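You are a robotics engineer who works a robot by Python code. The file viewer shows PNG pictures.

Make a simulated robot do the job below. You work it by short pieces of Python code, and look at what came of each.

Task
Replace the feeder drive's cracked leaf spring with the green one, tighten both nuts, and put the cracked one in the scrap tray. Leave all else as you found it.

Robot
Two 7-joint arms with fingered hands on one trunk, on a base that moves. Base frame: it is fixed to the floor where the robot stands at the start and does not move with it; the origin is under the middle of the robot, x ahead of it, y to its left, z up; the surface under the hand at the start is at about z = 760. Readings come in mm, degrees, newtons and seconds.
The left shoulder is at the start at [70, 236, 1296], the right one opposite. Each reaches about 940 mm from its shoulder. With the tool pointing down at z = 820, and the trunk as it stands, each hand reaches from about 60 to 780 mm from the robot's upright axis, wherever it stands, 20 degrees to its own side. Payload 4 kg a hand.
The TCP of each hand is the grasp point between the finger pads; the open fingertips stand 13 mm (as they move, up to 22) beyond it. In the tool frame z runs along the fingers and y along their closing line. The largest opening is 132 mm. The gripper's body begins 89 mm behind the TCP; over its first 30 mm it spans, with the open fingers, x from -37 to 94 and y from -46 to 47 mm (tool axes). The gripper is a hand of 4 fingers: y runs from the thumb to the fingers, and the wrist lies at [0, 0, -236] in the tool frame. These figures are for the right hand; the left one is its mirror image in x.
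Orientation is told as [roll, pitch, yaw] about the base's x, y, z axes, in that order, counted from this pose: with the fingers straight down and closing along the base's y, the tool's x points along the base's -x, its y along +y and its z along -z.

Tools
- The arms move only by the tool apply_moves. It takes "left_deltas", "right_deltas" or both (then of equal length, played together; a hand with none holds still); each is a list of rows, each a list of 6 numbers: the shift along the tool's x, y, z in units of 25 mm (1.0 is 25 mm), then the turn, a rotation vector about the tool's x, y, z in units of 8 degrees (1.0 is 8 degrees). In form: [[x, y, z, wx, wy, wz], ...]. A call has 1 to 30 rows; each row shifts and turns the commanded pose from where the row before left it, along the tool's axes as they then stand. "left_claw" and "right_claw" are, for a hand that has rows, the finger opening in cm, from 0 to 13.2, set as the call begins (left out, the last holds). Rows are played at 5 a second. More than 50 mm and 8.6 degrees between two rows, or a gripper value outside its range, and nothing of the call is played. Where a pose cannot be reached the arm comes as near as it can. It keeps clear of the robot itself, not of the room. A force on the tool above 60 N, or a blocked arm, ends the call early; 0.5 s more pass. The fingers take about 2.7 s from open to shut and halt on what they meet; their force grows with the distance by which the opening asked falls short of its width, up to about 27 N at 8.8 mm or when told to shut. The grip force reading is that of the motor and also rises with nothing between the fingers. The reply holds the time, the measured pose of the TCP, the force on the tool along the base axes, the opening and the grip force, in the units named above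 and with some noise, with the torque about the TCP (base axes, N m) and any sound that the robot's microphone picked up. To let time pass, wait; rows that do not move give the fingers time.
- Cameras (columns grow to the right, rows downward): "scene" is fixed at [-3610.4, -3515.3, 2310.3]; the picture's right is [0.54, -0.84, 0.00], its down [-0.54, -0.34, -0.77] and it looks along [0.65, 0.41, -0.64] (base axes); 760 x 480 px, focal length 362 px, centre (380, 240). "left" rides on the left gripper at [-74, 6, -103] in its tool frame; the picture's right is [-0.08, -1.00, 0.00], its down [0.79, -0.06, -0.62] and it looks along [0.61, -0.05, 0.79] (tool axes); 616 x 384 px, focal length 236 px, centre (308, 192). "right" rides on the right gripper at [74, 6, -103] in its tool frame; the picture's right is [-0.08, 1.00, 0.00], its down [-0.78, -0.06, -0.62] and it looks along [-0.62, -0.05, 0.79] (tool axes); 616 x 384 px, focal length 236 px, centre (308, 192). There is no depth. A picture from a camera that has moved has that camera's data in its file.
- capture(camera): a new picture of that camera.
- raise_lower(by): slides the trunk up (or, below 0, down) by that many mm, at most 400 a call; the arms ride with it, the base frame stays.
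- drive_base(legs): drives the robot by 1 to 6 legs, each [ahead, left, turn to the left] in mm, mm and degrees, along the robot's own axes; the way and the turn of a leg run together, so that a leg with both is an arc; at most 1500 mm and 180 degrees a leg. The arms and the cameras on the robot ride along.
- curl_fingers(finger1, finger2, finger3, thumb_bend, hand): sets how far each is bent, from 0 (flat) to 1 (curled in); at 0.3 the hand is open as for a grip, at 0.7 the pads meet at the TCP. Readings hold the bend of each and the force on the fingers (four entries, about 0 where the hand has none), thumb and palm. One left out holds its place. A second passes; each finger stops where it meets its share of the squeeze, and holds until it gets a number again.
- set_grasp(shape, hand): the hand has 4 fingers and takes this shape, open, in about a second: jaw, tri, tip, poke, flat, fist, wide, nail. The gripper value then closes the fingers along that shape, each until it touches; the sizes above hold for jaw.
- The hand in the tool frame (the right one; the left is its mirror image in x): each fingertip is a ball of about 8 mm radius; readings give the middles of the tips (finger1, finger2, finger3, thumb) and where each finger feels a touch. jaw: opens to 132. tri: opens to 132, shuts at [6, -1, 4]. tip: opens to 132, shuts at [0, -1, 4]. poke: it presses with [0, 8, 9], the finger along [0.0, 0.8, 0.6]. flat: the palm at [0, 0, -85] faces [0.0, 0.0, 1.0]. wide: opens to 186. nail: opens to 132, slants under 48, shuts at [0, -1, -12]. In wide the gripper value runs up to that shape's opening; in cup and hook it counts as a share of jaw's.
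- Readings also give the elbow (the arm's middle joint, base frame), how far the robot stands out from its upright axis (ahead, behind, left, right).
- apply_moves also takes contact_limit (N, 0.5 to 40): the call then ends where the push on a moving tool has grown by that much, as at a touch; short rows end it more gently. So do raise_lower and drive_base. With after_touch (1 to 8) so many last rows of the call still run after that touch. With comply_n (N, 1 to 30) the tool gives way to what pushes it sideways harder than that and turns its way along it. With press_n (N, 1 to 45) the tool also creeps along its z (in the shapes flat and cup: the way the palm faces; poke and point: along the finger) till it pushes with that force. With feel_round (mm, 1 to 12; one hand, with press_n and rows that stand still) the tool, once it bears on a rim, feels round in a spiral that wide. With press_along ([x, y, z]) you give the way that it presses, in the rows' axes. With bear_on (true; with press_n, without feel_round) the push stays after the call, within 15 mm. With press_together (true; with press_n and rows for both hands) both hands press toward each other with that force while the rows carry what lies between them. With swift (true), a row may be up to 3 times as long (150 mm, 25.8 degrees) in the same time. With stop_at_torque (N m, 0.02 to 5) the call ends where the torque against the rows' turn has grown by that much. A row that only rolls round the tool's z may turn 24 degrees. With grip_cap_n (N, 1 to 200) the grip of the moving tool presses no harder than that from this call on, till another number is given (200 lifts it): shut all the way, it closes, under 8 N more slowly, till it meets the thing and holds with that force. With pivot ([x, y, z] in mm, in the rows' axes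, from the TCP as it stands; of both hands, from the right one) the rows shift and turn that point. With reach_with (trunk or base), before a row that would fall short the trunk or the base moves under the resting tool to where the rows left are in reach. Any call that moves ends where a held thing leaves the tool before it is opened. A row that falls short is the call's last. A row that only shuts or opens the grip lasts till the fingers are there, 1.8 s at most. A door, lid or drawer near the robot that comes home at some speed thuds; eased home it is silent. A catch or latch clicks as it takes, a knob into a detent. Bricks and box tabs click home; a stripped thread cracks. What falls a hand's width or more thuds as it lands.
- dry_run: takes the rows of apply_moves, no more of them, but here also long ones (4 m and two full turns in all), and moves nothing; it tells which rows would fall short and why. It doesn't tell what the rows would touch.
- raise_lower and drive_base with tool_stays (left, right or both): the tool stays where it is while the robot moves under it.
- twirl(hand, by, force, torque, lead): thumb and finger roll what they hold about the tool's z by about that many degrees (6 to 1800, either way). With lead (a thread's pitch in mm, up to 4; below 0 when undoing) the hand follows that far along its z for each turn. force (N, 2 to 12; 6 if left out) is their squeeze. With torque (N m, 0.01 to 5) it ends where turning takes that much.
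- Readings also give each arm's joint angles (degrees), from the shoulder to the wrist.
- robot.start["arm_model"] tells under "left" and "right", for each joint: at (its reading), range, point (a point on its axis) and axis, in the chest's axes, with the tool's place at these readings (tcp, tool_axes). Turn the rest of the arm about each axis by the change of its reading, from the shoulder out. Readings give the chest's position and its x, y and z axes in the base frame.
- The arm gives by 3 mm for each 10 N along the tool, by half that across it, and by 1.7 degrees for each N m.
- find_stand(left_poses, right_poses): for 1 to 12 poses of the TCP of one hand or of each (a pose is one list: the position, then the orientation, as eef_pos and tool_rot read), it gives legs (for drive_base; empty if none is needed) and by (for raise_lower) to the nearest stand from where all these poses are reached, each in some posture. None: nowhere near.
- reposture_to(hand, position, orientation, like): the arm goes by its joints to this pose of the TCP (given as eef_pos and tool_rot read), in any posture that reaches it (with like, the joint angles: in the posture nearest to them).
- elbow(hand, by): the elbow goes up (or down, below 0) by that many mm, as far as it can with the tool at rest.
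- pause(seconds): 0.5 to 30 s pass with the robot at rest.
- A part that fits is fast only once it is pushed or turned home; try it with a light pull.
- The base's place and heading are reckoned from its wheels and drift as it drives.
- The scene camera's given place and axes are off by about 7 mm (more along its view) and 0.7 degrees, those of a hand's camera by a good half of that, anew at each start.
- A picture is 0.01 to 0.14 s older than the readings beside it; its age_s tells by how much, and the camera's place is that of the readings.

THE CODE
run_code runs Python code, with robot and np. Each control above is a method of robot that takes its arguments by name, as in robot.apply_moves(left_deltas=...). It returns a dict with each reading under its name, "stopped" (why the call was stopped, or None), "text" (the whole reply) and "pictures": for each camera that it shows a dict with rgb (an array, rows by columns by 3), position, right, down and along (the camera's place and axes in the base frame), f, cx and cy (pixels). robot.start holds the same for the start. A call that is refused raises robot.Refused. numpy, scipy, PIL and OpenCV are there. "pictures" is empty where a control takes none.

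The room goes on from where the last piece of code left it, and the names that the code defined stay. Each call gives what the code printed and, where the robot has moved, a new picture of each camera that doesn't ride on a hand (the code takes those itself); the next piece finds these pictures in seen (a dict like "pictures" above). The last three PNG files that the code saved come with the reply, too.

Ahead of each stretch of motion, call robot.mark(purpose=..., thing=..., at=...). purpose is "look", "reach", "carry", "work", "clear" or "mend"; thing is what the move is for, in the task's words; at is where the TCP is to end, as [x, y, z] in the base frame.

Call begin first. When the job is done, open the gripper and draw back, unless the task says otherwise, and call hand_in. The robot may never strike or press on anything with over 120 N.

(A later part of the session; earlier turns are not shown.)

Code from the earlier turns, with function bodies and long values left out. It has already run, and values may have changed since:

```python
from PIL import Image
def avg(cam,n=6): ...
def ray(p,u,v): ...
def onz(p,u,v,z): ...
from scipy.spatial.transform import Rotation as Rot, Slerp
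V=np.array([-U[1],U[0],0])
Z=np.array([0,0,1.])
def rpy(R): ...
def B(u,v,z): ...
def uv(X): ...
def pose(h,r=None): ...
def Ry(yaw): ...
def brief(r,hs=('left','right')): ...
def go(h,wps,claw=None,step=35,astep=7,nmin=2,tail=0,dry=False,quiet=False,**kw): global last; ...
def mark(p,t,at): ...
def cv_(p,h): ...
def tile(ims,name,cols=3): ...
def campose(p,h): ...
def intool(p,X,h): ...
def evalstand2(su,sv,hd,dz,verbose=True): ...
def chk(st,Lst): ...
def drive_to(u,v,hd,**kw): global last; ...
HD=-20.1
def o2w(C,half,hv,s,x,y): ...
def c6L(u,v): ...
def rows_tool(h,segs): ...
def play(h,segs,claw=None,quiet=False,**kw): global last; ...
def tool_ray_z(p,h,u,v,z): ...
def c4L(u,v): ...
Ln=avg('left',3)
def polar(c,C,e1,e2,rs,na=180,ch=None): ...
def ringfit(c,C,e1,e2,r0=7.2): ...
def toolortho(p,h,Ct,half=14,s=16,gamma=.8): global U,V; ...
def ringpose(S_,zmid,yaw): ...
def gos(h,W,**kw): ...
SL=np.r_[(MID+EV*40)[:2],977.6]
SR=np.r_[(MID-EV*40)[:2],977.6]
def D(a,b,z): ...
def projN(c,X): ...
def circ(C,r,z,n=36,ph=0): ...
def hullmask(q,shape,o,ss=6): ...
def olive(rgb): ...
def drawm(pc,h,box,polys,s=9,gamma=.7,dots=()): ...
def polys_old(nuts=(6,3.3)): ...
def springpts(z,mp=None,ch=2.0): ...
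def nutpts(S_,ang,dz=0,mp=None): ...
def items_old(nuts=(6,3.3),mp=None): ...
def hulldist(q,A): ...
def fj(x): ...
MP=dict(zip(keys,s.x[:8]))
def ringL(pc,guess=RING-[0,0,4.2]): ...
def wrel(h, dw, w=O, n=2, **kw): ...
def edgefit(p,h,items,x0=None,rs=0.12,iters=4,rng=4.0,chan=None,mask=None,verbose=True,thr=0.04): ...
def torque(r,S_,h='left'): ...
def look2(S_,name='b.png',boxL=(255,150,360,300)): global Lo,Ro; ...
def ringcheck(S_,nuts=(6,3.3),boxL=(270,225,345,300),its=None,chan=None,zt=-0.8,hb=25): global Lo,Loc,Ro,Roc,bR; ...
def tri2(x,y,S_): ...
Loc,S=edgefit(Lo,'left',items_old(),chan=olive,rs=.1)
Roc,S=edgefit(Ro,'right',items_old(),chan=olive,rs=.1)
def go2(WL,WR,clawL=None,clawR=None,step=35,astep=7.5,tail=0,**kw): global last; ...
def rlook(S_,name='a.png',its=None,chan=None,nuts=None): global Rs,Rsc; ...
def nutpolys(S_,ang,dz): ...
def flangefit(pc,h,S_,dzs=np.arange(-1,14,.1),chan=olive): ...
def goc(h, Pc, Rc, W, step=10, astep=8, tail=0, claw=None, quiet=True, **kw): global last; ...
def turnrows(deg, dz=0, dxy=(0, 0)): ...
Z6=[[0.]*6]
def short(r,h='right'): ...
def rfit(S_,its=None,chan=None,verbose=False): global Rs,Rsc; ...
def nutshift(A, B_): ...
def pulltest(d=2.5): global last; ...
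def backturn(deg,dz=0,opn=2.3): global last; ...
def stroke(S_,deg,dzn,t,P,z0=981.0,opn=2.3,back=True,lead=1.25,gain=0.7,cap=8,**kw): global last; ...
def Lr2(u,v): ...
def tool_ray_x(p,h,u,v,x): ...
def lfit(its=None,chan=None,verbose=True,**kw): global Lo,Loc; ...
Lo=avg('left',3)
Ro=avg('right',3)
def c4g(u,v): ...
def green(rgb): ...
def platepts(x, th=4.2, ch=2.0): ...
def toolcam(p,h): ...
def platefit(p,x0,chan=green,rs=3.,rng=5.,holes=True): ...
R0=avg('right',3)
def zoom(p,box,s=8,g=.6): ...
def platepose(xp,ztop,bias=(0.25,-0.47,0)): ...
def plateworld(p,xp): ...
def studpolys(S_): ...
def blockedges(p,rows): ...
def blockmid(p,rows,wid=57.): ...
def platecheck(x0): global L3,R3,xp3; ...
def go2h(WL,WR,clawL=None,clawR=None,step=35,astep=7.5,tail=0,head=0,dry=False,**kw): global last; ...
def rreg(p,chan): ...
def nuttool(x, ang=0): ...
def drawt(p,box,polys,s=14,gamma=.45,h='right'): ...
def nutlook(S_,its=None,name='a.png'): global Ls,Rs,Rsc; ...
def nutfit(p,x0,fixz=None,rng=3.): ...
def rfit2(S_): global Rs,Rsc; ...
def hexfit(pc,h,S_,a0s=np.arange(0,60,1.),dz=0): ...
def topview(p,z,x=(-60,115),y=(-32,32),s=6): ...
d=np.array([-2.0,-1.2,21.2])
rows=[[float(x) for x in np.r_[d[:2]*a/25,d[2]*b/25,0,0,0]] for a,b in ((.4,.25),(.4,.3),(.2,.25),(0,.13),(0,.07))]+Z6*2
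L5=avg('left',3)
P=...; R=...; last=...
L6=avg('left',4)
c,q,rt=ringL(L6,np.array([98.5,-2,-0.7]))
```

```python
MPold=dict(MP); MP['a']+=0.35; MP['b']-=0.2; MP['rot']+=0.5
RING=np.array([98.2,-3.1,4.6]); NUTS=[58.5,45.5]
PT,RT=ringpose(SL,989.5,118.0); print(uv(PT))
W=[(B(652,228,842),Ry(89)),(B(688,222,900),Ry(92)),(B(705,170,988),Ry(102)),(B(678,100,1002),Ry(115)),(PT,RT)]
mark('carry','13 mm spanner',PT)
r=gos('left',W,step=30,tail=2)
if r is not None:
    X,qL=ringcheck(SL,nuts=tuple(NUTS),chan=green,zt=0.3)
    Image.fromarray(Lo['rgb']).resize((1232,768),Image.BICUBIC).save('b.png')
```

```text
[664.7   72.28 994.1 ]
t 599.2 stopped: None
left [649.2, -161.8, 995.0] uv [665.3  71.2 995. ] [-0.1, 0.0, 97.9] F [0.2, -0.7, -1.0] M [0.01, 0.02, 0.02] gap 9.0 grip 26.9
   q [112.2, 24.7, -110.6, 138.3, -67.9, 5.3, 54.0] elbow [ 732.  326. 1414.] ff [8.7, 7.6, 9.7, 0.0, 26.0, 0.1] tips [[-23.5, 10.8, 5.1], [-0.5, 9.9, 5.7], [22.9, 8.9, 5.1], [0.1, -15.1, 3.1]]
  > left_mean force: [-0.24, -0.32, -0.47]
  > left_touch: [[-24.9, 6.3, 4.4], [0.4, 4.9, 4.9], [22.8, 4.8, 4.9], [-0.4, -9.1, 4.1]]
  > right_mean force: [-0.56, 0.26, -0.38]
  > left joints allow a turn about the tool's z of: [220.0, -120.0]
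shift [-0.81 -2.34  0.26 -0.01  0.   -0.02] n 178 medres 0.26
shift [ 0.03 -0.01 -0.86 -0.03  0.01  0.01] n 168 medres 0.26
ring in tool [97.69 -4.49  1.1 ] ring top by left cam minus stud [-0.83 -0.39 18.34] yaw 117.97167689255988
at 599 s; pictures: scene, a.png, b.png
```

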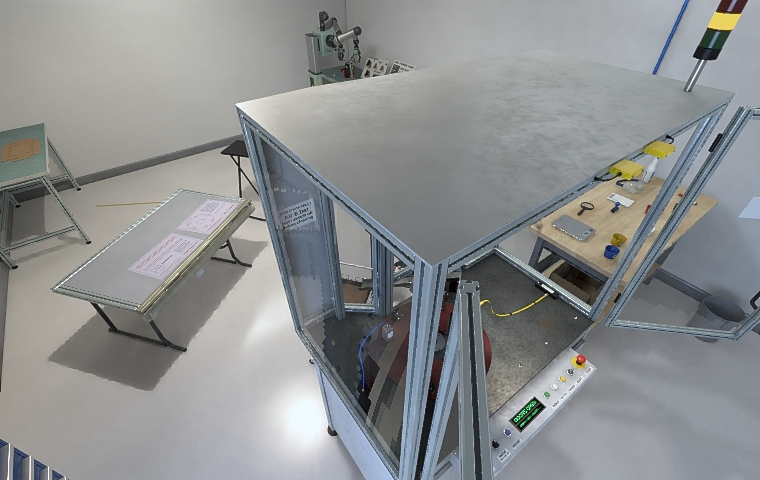

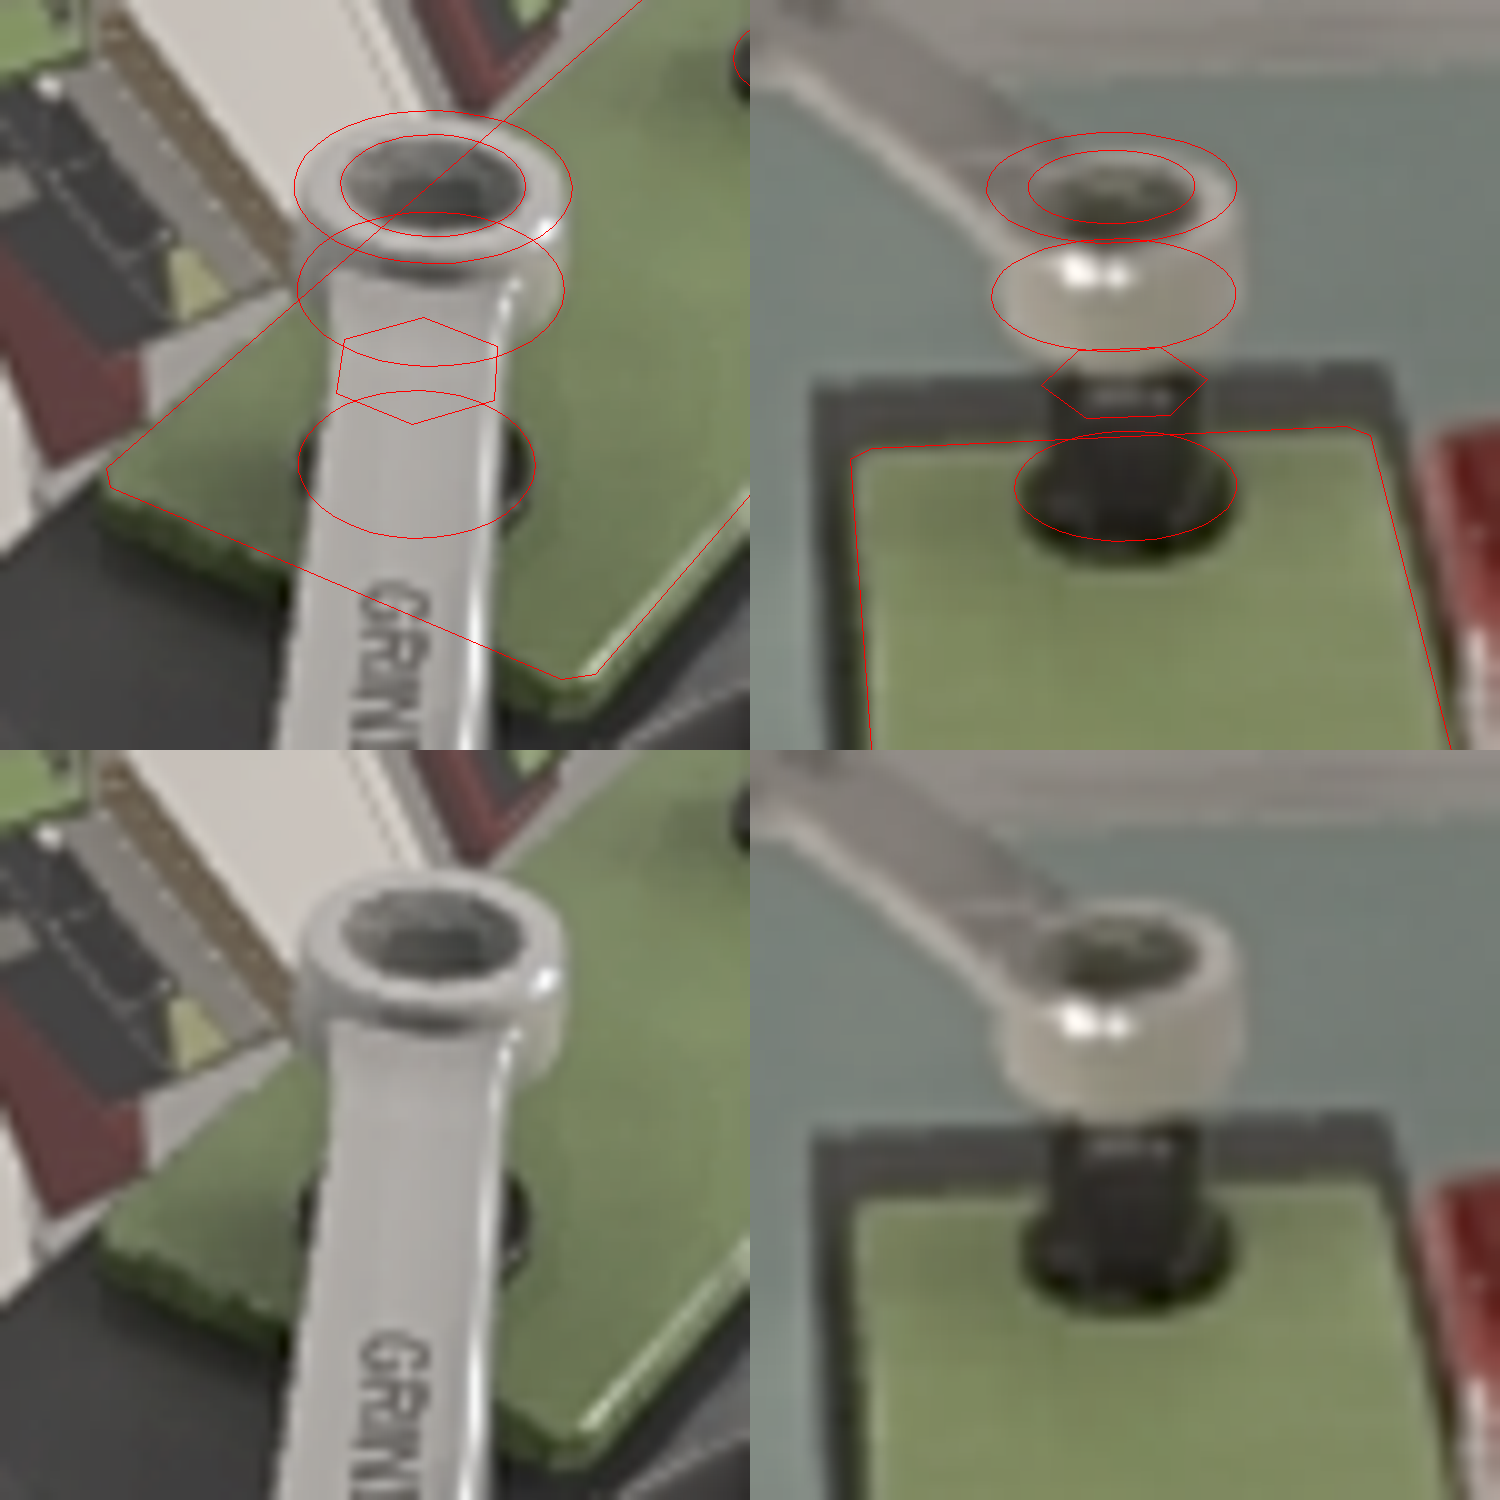

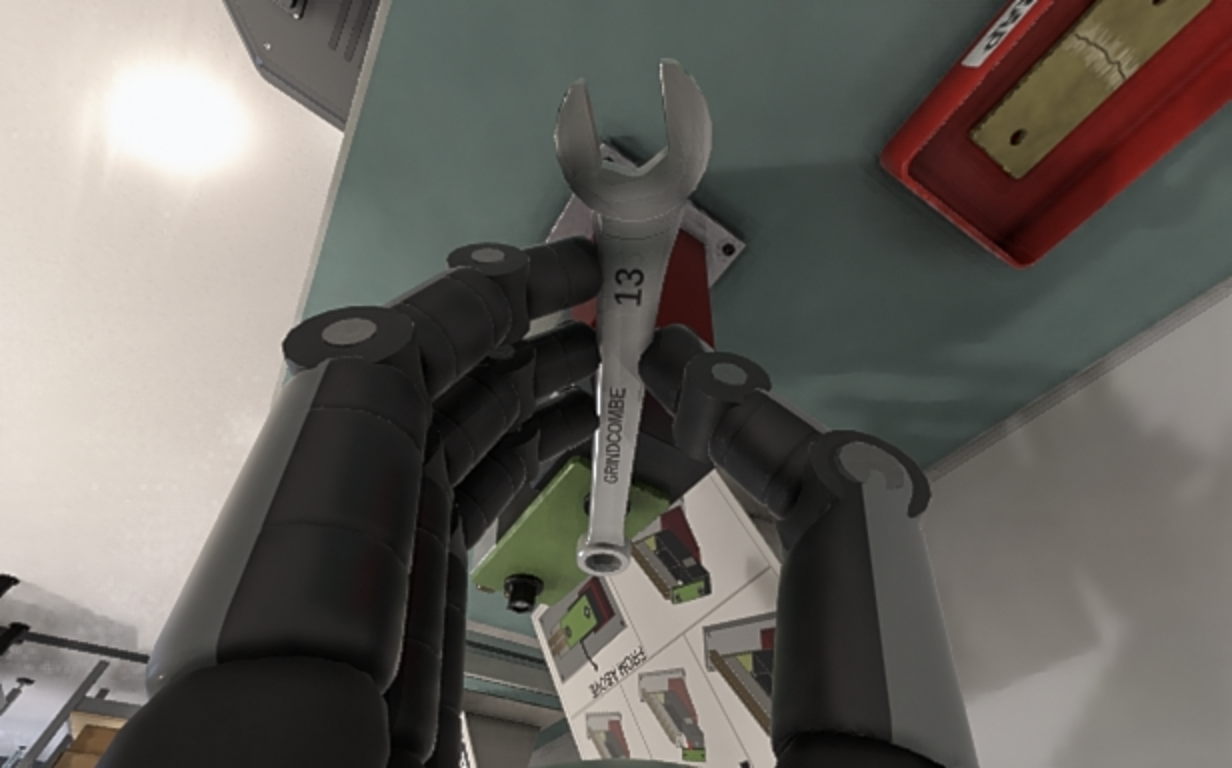

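```python
X=tri2(1124,204,SL)
print(hexfit(Loc,'left',SR), hexfit(Roc,'right',SR))
```

```text
ring top [713.59 -14.72 995.01] [array([0.1, 0.1]), array([ 0., -0.])] minus stud [ 0.05 -1.75 17.41] in tool [97.98 -4.55  1.23]
(np.float64(49.84054892653349), np.float64(1.11120403375125), np.float64(-1.4968713102851248)) (np.float64(46.473481545581166), np.float64(-0.032178765708087975), np.float64(0.5834830779614641))
at 599 s; pictures: none, as the robot has not moved
```

```python
RING=np.array([98.0,-4.5,5.6]); PV=[97.6,-4.0,3]
P,R=campose(Loc,'left'); d=R.T@B(-0.05,1.75,-5.5)
mark('carry','13 mm spanner',P+R@d)
last=robot.apply_moves(left_deltas=[[float(x) for x in np.r_[d*f/25,0,0,0]] for f in (.55,.45)]+Z6*2); short(last,'left')
X,qL=ringcheck(SL,nuts=tuple(NUTS),chan=green,zt=1.2)
```

```text
t 600.1 None uv [664.7  73.7 990.2] yaw 118.0 F [0.1, 0.0, -0.6] Mz 0.01 gap 9.6 ff 7.3 26.9 j7 53.4 [[-24.2, 6.6, 4.1], [-1.0, 5.0, 5.0], [22.6, 4.2, 5.2], [0.0, -9.0, 3.2]]
shift [-0.52 -0.62  0.53 -0.02  0.    0.  ] n 179 medres 0.26
shift [ 0.17  0.05 -0.79 -0.03  0.01  0.01] n 172 medres 0.25
ring in tool [100.41  -5.26   2.1 ] ring top by left cam minus stud [ 2.03 -1.64 11.12] yaw 117.89691586706905
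at 600 s; pictures: scene, a.png
```

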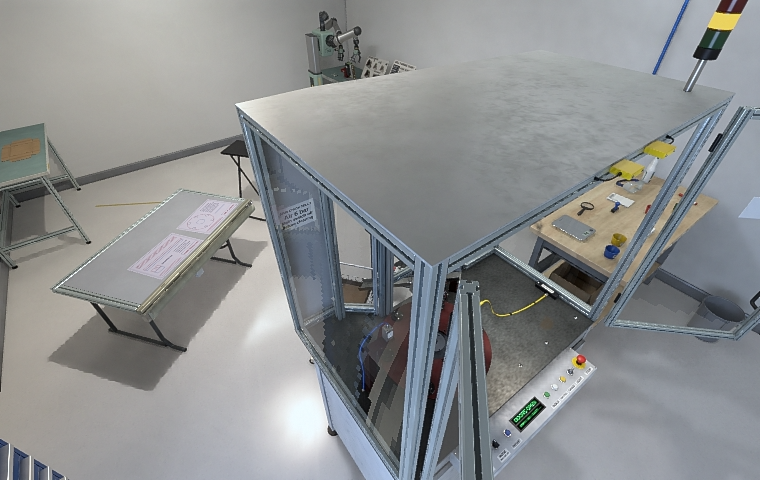

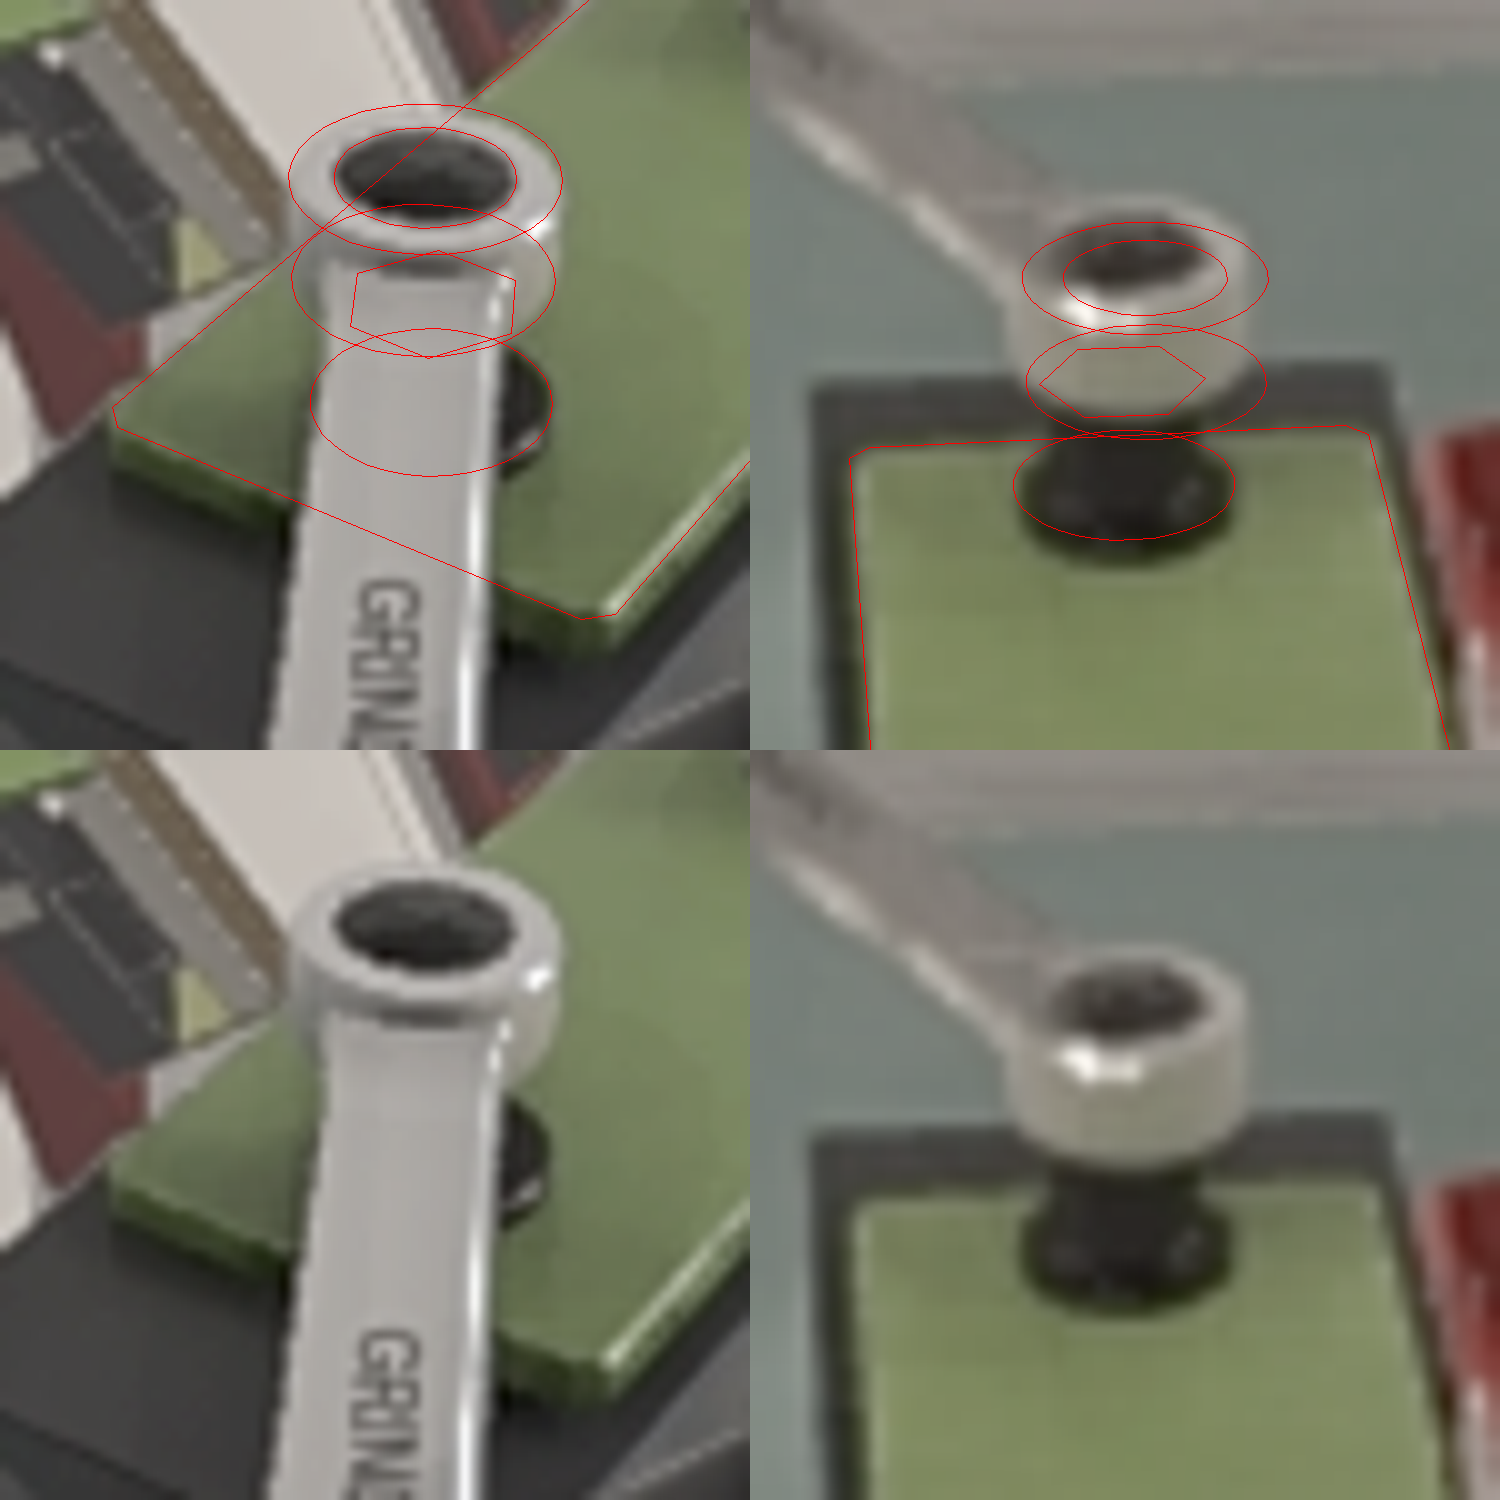

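```python
X=tri2(1130,255,SL)
```

```text
ring top [714.46 -12.86 989.92] [array([-0.1, -0. ]), array([-0.,  0.])] minus stud [ 0.92  0.11 12.32] in tool [96.84 -4.99 -0.  ]
at 600 s; pictures: none, as the robot has not moved
```

```python
P,R=campose(Loc,'left'); d=R.T@B(-0.75,-0.2,0)
mark('work','left nut',P-Z*10.5)
rows=[[float(d[0]/25),float(d[1]/25),0.6/25,0,0,0]]+[[0,0,0.8/25,0,0,0]]*4+[[0,0,1.3/25,0,0,0]]*5+Z6*2
last=robot.apply_moves(left_deltas=rows,contact_limit=2.5); brief(last,('left',))
X,qL=ringcheck(SL,nuts=tuple(NUTS),chan=green,zt=0)
```

```text
t 602.7 stopped: None
left [648.3, -160.2, 978.8] uv [663.9  72.4 978.8] [0.0, 0.1, 97.9] F [0.0, -1.2, -0.6] M [-0.03, -0.05, 0.04] gap 8.5 grip 27.2
   q [109.9, 24.4, -112.2, 137.8, -67.6, 2.2, 53.3] elbow [ 733.  324. 1400.] ff [9.4, 6.8, 10.4, 0.1, 26.8, 0.0] tips [[-23.5, 10.8, 5.1], [-0.5, 9.9, 5.7], [22.9, 8.3, 3.6], [-0.2, -15.5, 4.0]]
  > left_mean force: [0.04, -1.06, -0.79]
  > left_touch: [[-24.0, 4.9, 5.1], [-0.1, 3.9, 4.7], [22.8, 2.4, 3.5], [-0.2, -10.2, 3.8]]
  > right_mean force: [0.29, -0.35, -0.06]
  > left joints allow a turn about the tool's z of: [220.0, -120.0]
shift [-1.07 -1.55  0.18 -0.02  0.01 -0.02] n 167 medres 0.33
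shift [ 0.02  0.08 -0.79 -0.02  0.01  0.01] n 163 medres 0.24
ring in tool [97.83 -4.37  2.1 ] ring top by left cam minus stud [-2.42  2.37  2.09] yaw 117.76735849673915
at 603 s; pictures: scene, a.png
```

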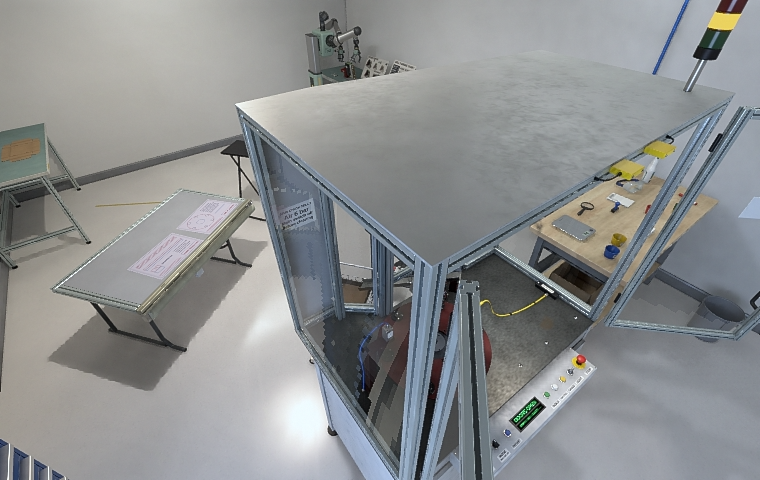

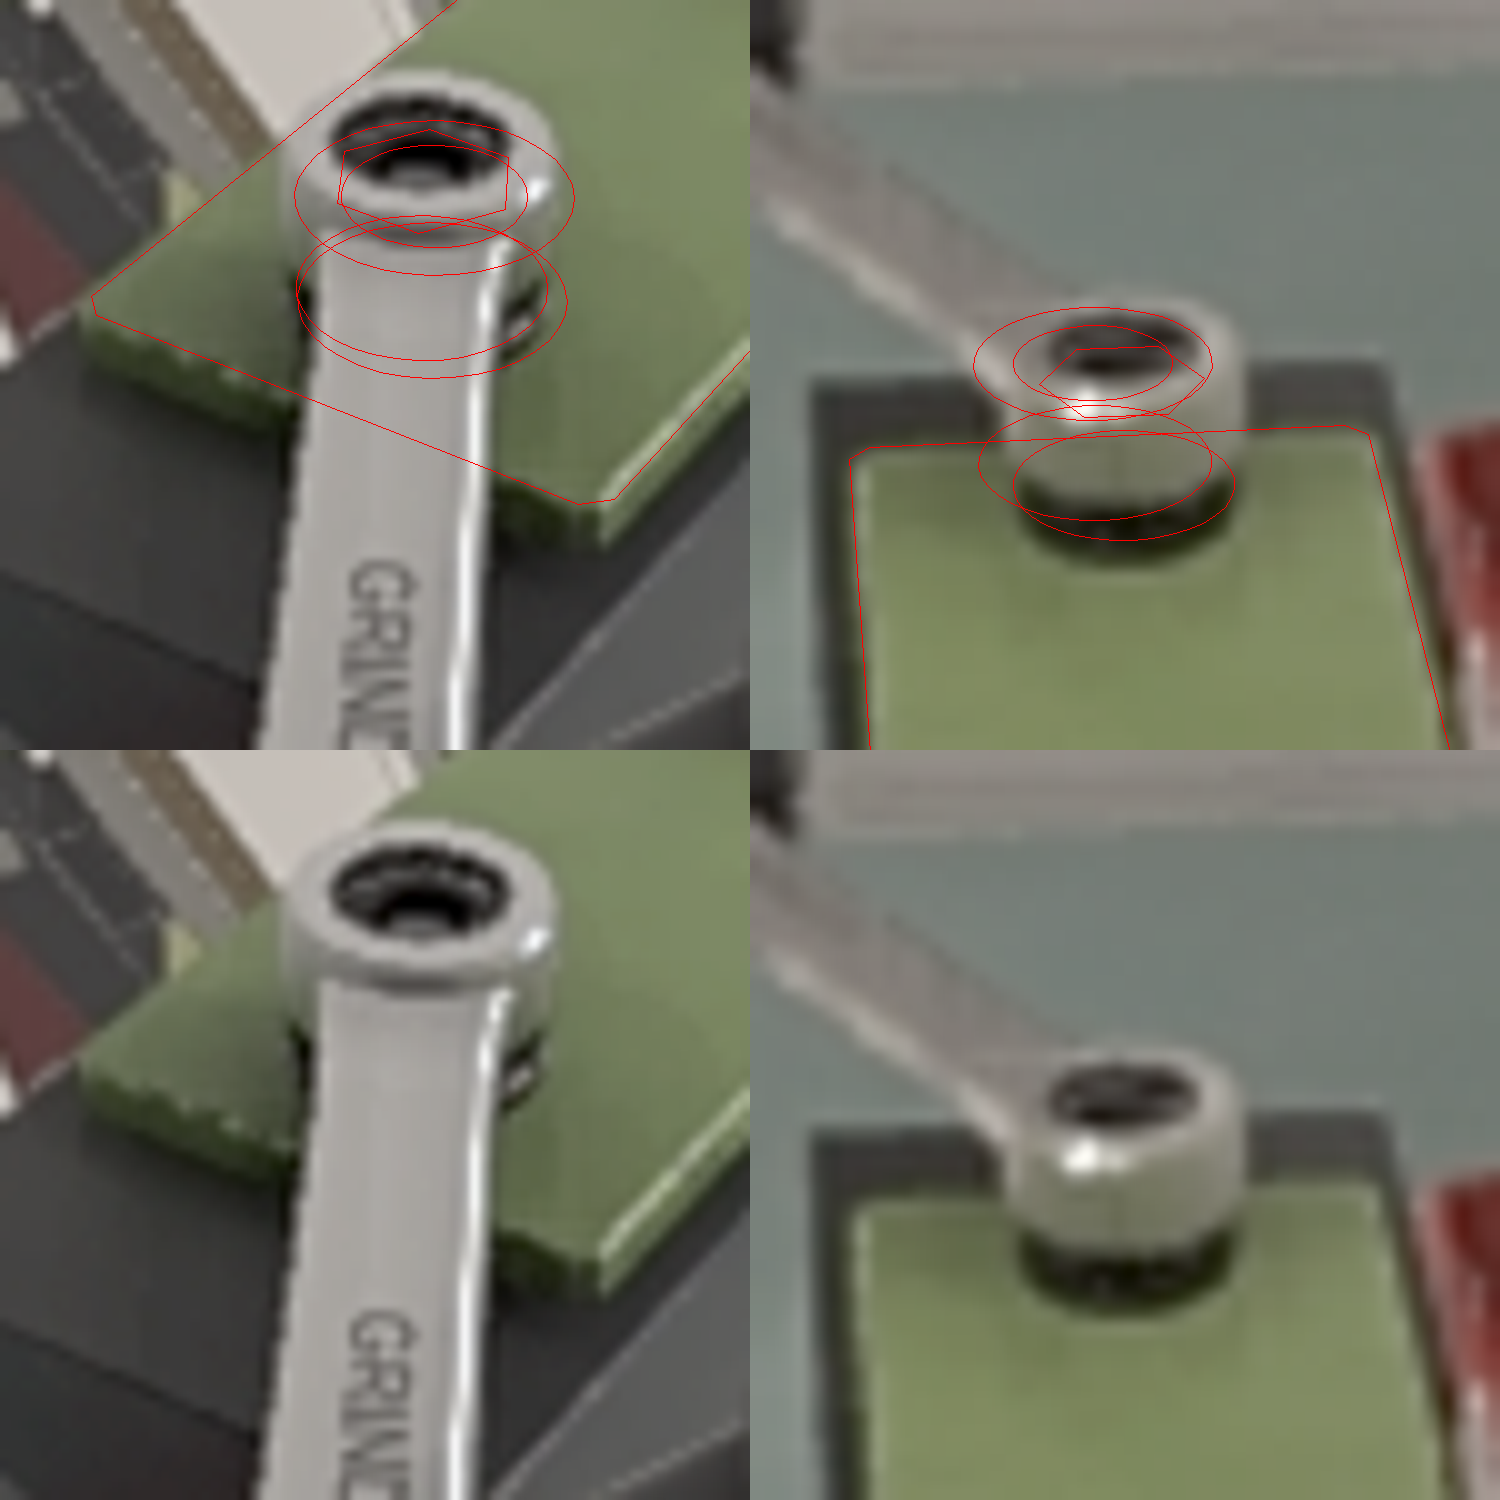

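```python
t=intool(Loc,SL,'left'); print(t); PV=[float(t[0]),float(t[1]),0.]
def tturn(S_,deg,per=3.,dz=0,tail=3,**kw):
    global last
    n=max(2,int(np.ceil(abs(deg)/per)))
    rows=([[0,0,dz/25,0,0,0]] if dz else [])+[[0,0,0,0,0,float(deg/n/8)]]*n+Z6*tail
    last=robot.apply_moves(left_deltas=rows,pivot=PV,**kw)
    P,R=pose('left'); F=np.array(last.get('left_mean force',last['left_contact_force'])); e=(P-S_); e[2]=0; L=np.linalg.norm(e); e/=L; tg=np.cross(Z,e)
    print('t',last['time_s'],last['stopped'],'yaw',round(rpy(R)[2]-HD,1),'z',P[2],'r',L.round(1),'Ft',round(F@tg,2),'Fr',round(F@e,2),'Fz',F[2],'Mz',last['left_moment'][2],'tau',round(torque(last,S_),3),'tauF',round(F@tg*L/1000,3),'ff',last['left_finger forces'],'gap',last['left_finger_gap'],[l for l in last['text'].split('\n') if 'sound' in l or 'heard' in l])
mark('work','left nut',ringpose(SL,974,70)[0])
tturn(SL,20,dz=1.8,contact_limit=8)
look2(SL,'b.png')
```

```text
[97.59 -5.22  2.1 ]
t 605.1 None yaw 98.2 z 977.3 r 97.6 Ft 1.34 Fr -3.04 Fz -0.94 Mz -0.02 tau 0.111 tauF 0.131 ff [10.3, 7.1, 10.7, 0.0, 26.4, 0.1] gap 8.9 []
at 605 s; pictures: scene, b.png
```

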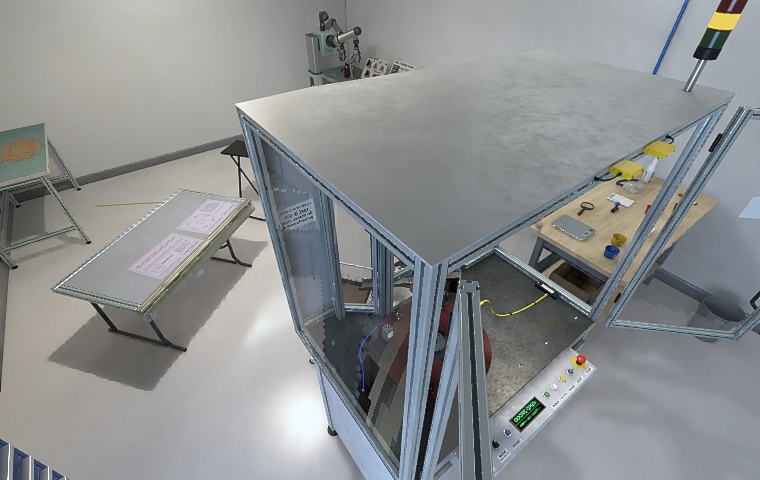

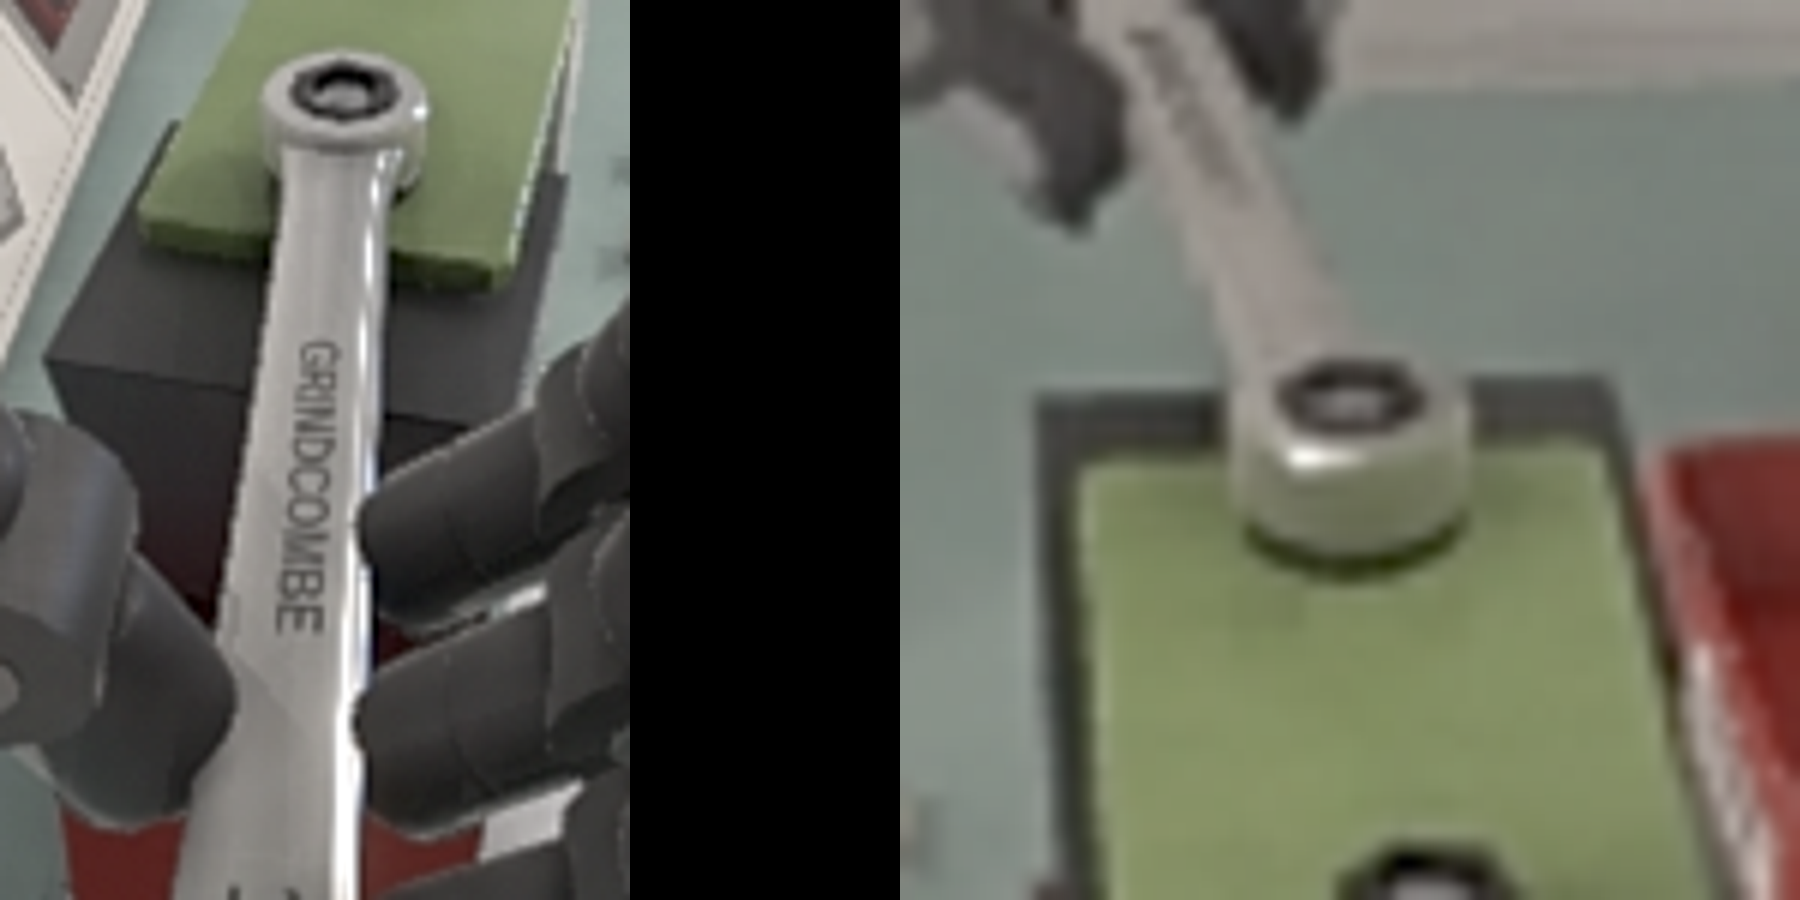

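```python
tturn(SL,22,contact_limit=8)
look2(SL,'b.png')
P,R=pose('left')
rows=[[0,0,0,0,0,0.5]]*12
def arc(P,R,deg,n):
    W=[]
    c=P+R@np.array(PV)
    for k in range(1,n+1):
        Rn=R@Rot.from_rotvec([0,0,np.radians(deg*k/n)]).as_matrix(); W.append((c-Rn@np.array(PV),Rn))
    return W
go('left',arc(P,R,45,6),dry=True)
```

```text
t 607.5 None yaw 76.2 z 976.9 r 97.1 Ft 0.95 Fr -3.93 Fz -2.03 Mz 0.12 tau 0.212 tauF 0.092 ff [11.0, 6.9, 9.5, 0.0, 26.1, 0.1] gap 8.9 []
9 every row is in reach
left fingertips at the last pose, as now bent (base frame): [[782.0, -217.0, 972.0], [759.0, -222.0, 972.0], [737.0, -229.0, 973.0], [764.0, -248.0, 973.0]]
at 608 s; pictures: scene, b.png
```

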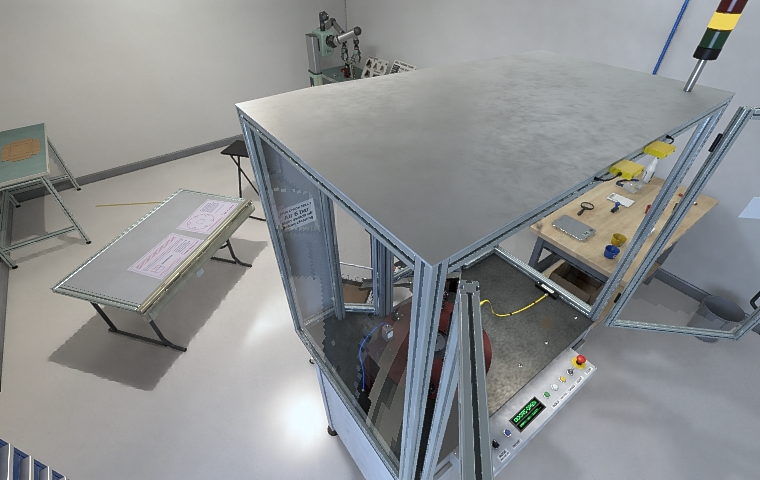

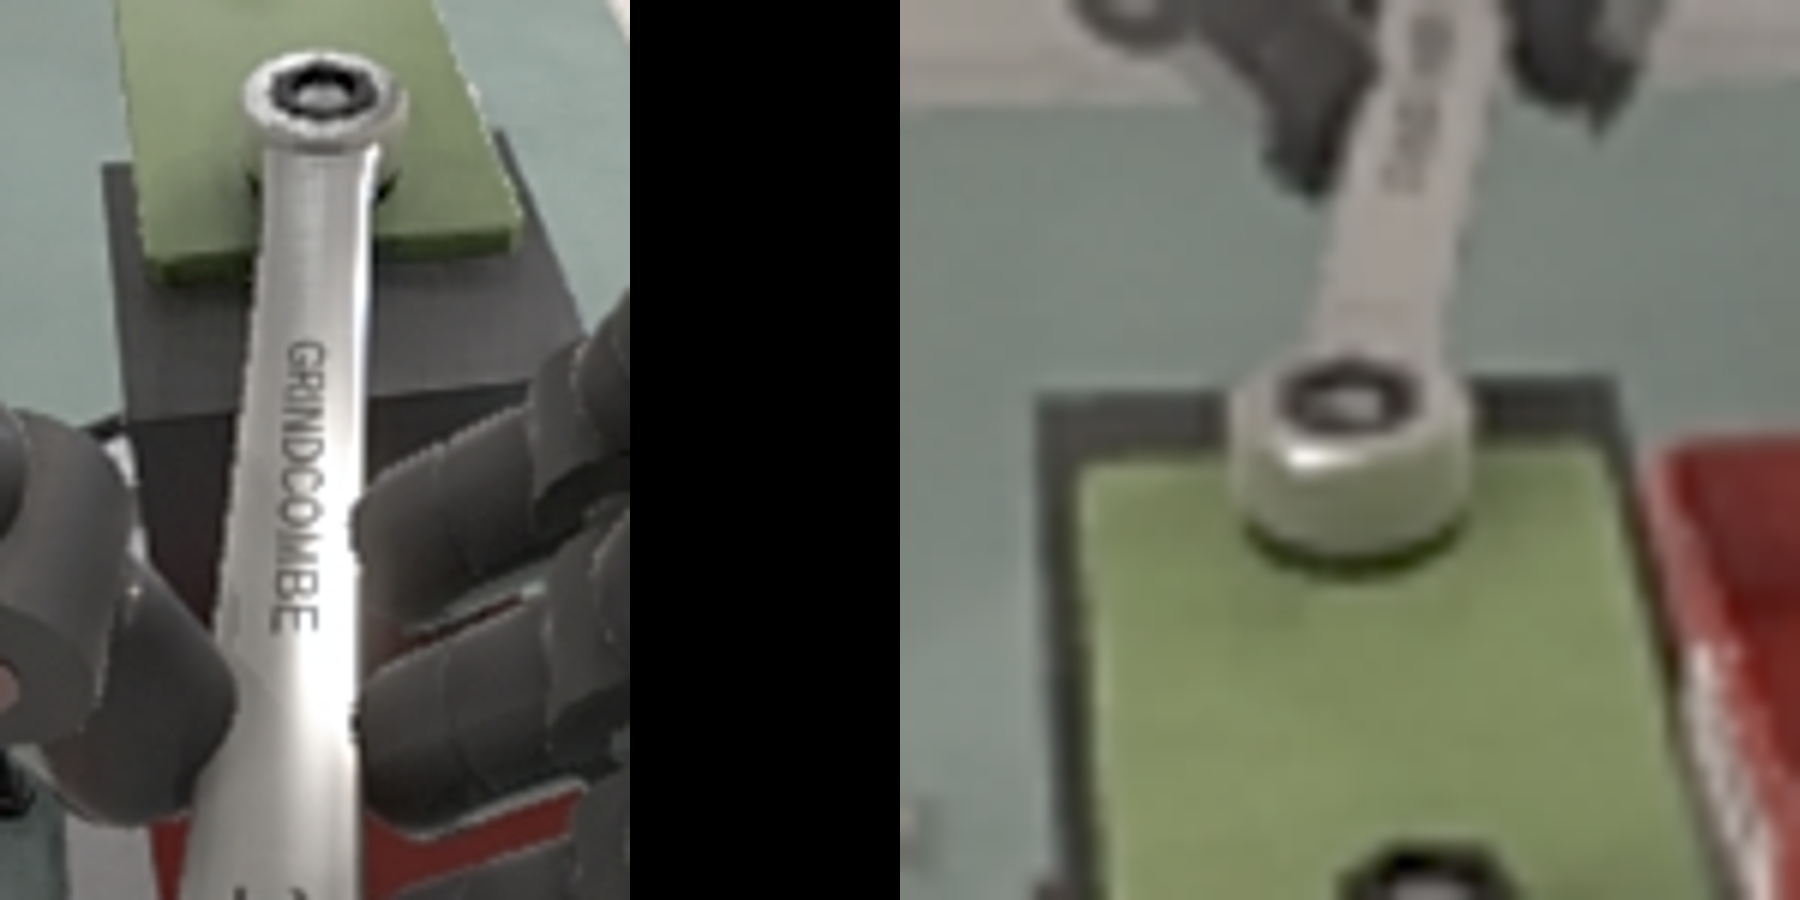

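```python
c=cv_(R0,'R'); A_=onz(c,228.5,174.5,760); print('board foot corner',uv(A_),uv(onz(c,160,0,760)))
# top corner on the same side: same v as the foot corner (board's side edge)
for px in ((31,328.5),):
    d=ray(c,*px); o=c['position']
    for vv in (uv(A_)[1]-30,uv(A_)[1],uv(A_)[1]+30):
        s=(vv-o@V)/(d@V); print(uv(o+s*d))
Image.fromarray(Lo['rgb']).resize((1232,768),Image.BICUBIC).save('a.png'); Image.fromarray(Ro['rgb']).resize((1232,768),Image.BICUBIC).save('b.png')
```

```text
board foot corner [858.73 -90.1  760.  ] [ 876.21 -349.17  760.  ]
[ 955.05 -120.1  1043.09]
[ 991.37  -90.1  1030.1 ]
[1027.69  -60.1  1017.11]
at 608 s; pictures: a.png, b.png
```

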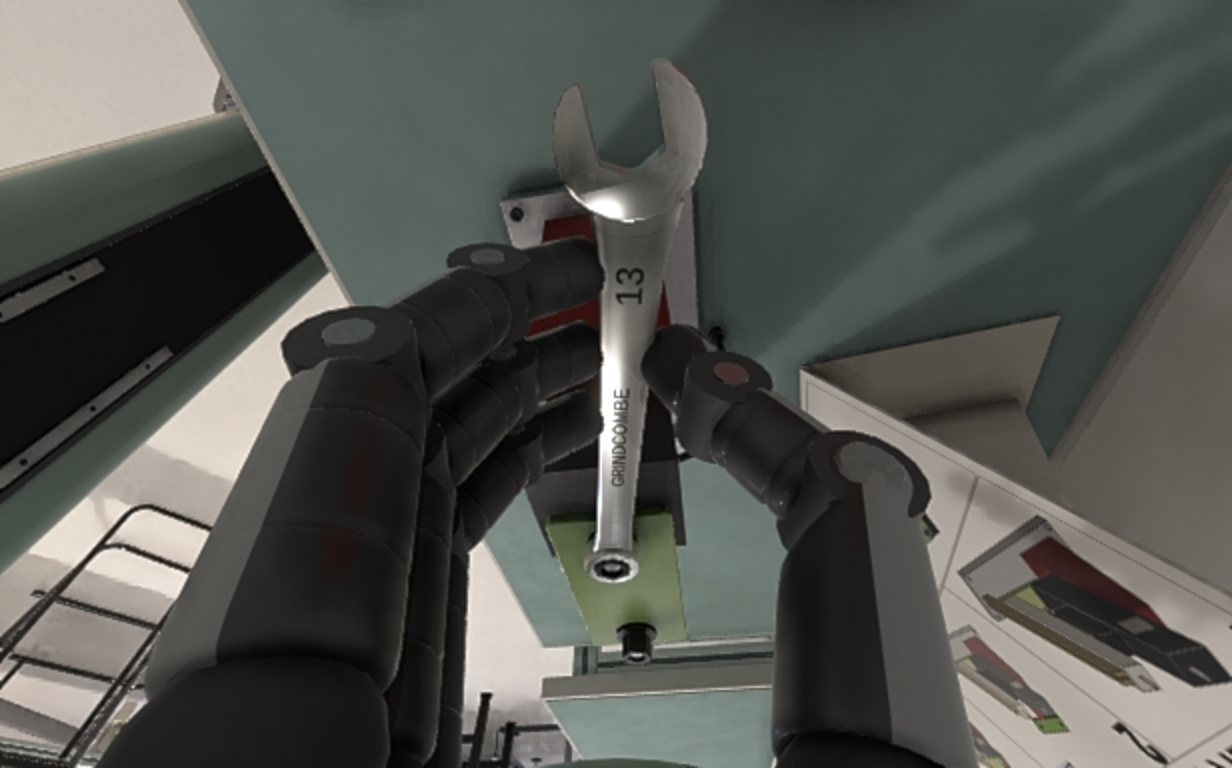

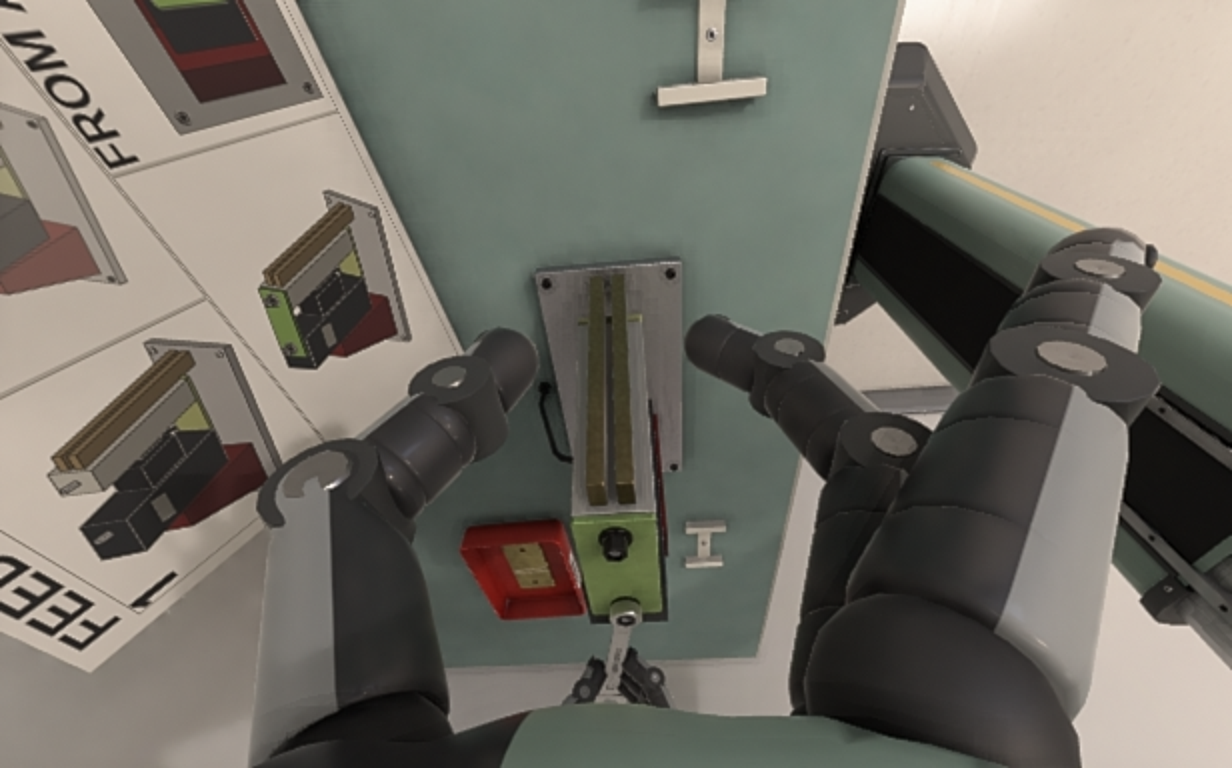

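```python
mark('work','left nut',ringpose(SL,972,40)[0])
PV=[97.0,-5.5,0.]
last=robot.apply_moves(left_deltas=[[0.7/25,0,0.5/25,0,0,0]]) if False else last
def tturn(S_,deg,per=3.,d=None,tail=3,**kw):
    global last
    n=max(2,int(np.ceil(abs(deg)/per)))
    rows=[[0,0,0,0,0,float(deg/n/8)] for i in range(n)]+Z6*tail
    if d is not None: rows[0][:3]=[float(x/25) for x in d]
    last=robot.apply_moves(left_deltas=rows,pivot=PV,**kw)
    P,R=pose('left'); F=np.array(last.get('left_mean force',last['left_contact_force'])); e=(P-S_); e[2]=0; L=np.linalg.norm(e); e/=L; tg=np.cross(Z,e)
    print('t',last['time_s'],last['stopped'],'yaw',round((rpy(R)[2]-HD+90)%360-90,1),'z',P[2],'r',L.round(1),'Ft',round(F@tg,2),'Fr',round(F@e,2),'Fz',F[2],'Mz',last['left_moment'][2],'tau',round(torque(last,S_),3),'tauF',round(F@tg*L/1000,3),'ff',last['left_finger forces'],'gap',last['left_finger_gap'],[l for l in last['text'].split('\n') if 'sound' in l or 'heard' in l])
tturn(SL,20,d=(0.7,0,0.4),contact_limit=7)
look2(SL,'b.png')
```

```text
t 609.7 None yaw 55.9 z 976.0 r 97.8 Ft 3.54 Fr -2.12 Fz -1.83 Mz 0.03 tau 0.377 tauF 0.347 ff [10.1, 7.0, 11.5, 0.0, 24.9, 0.1] gap 8.9 []
at 610 s; pictures: scene, b.png
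```

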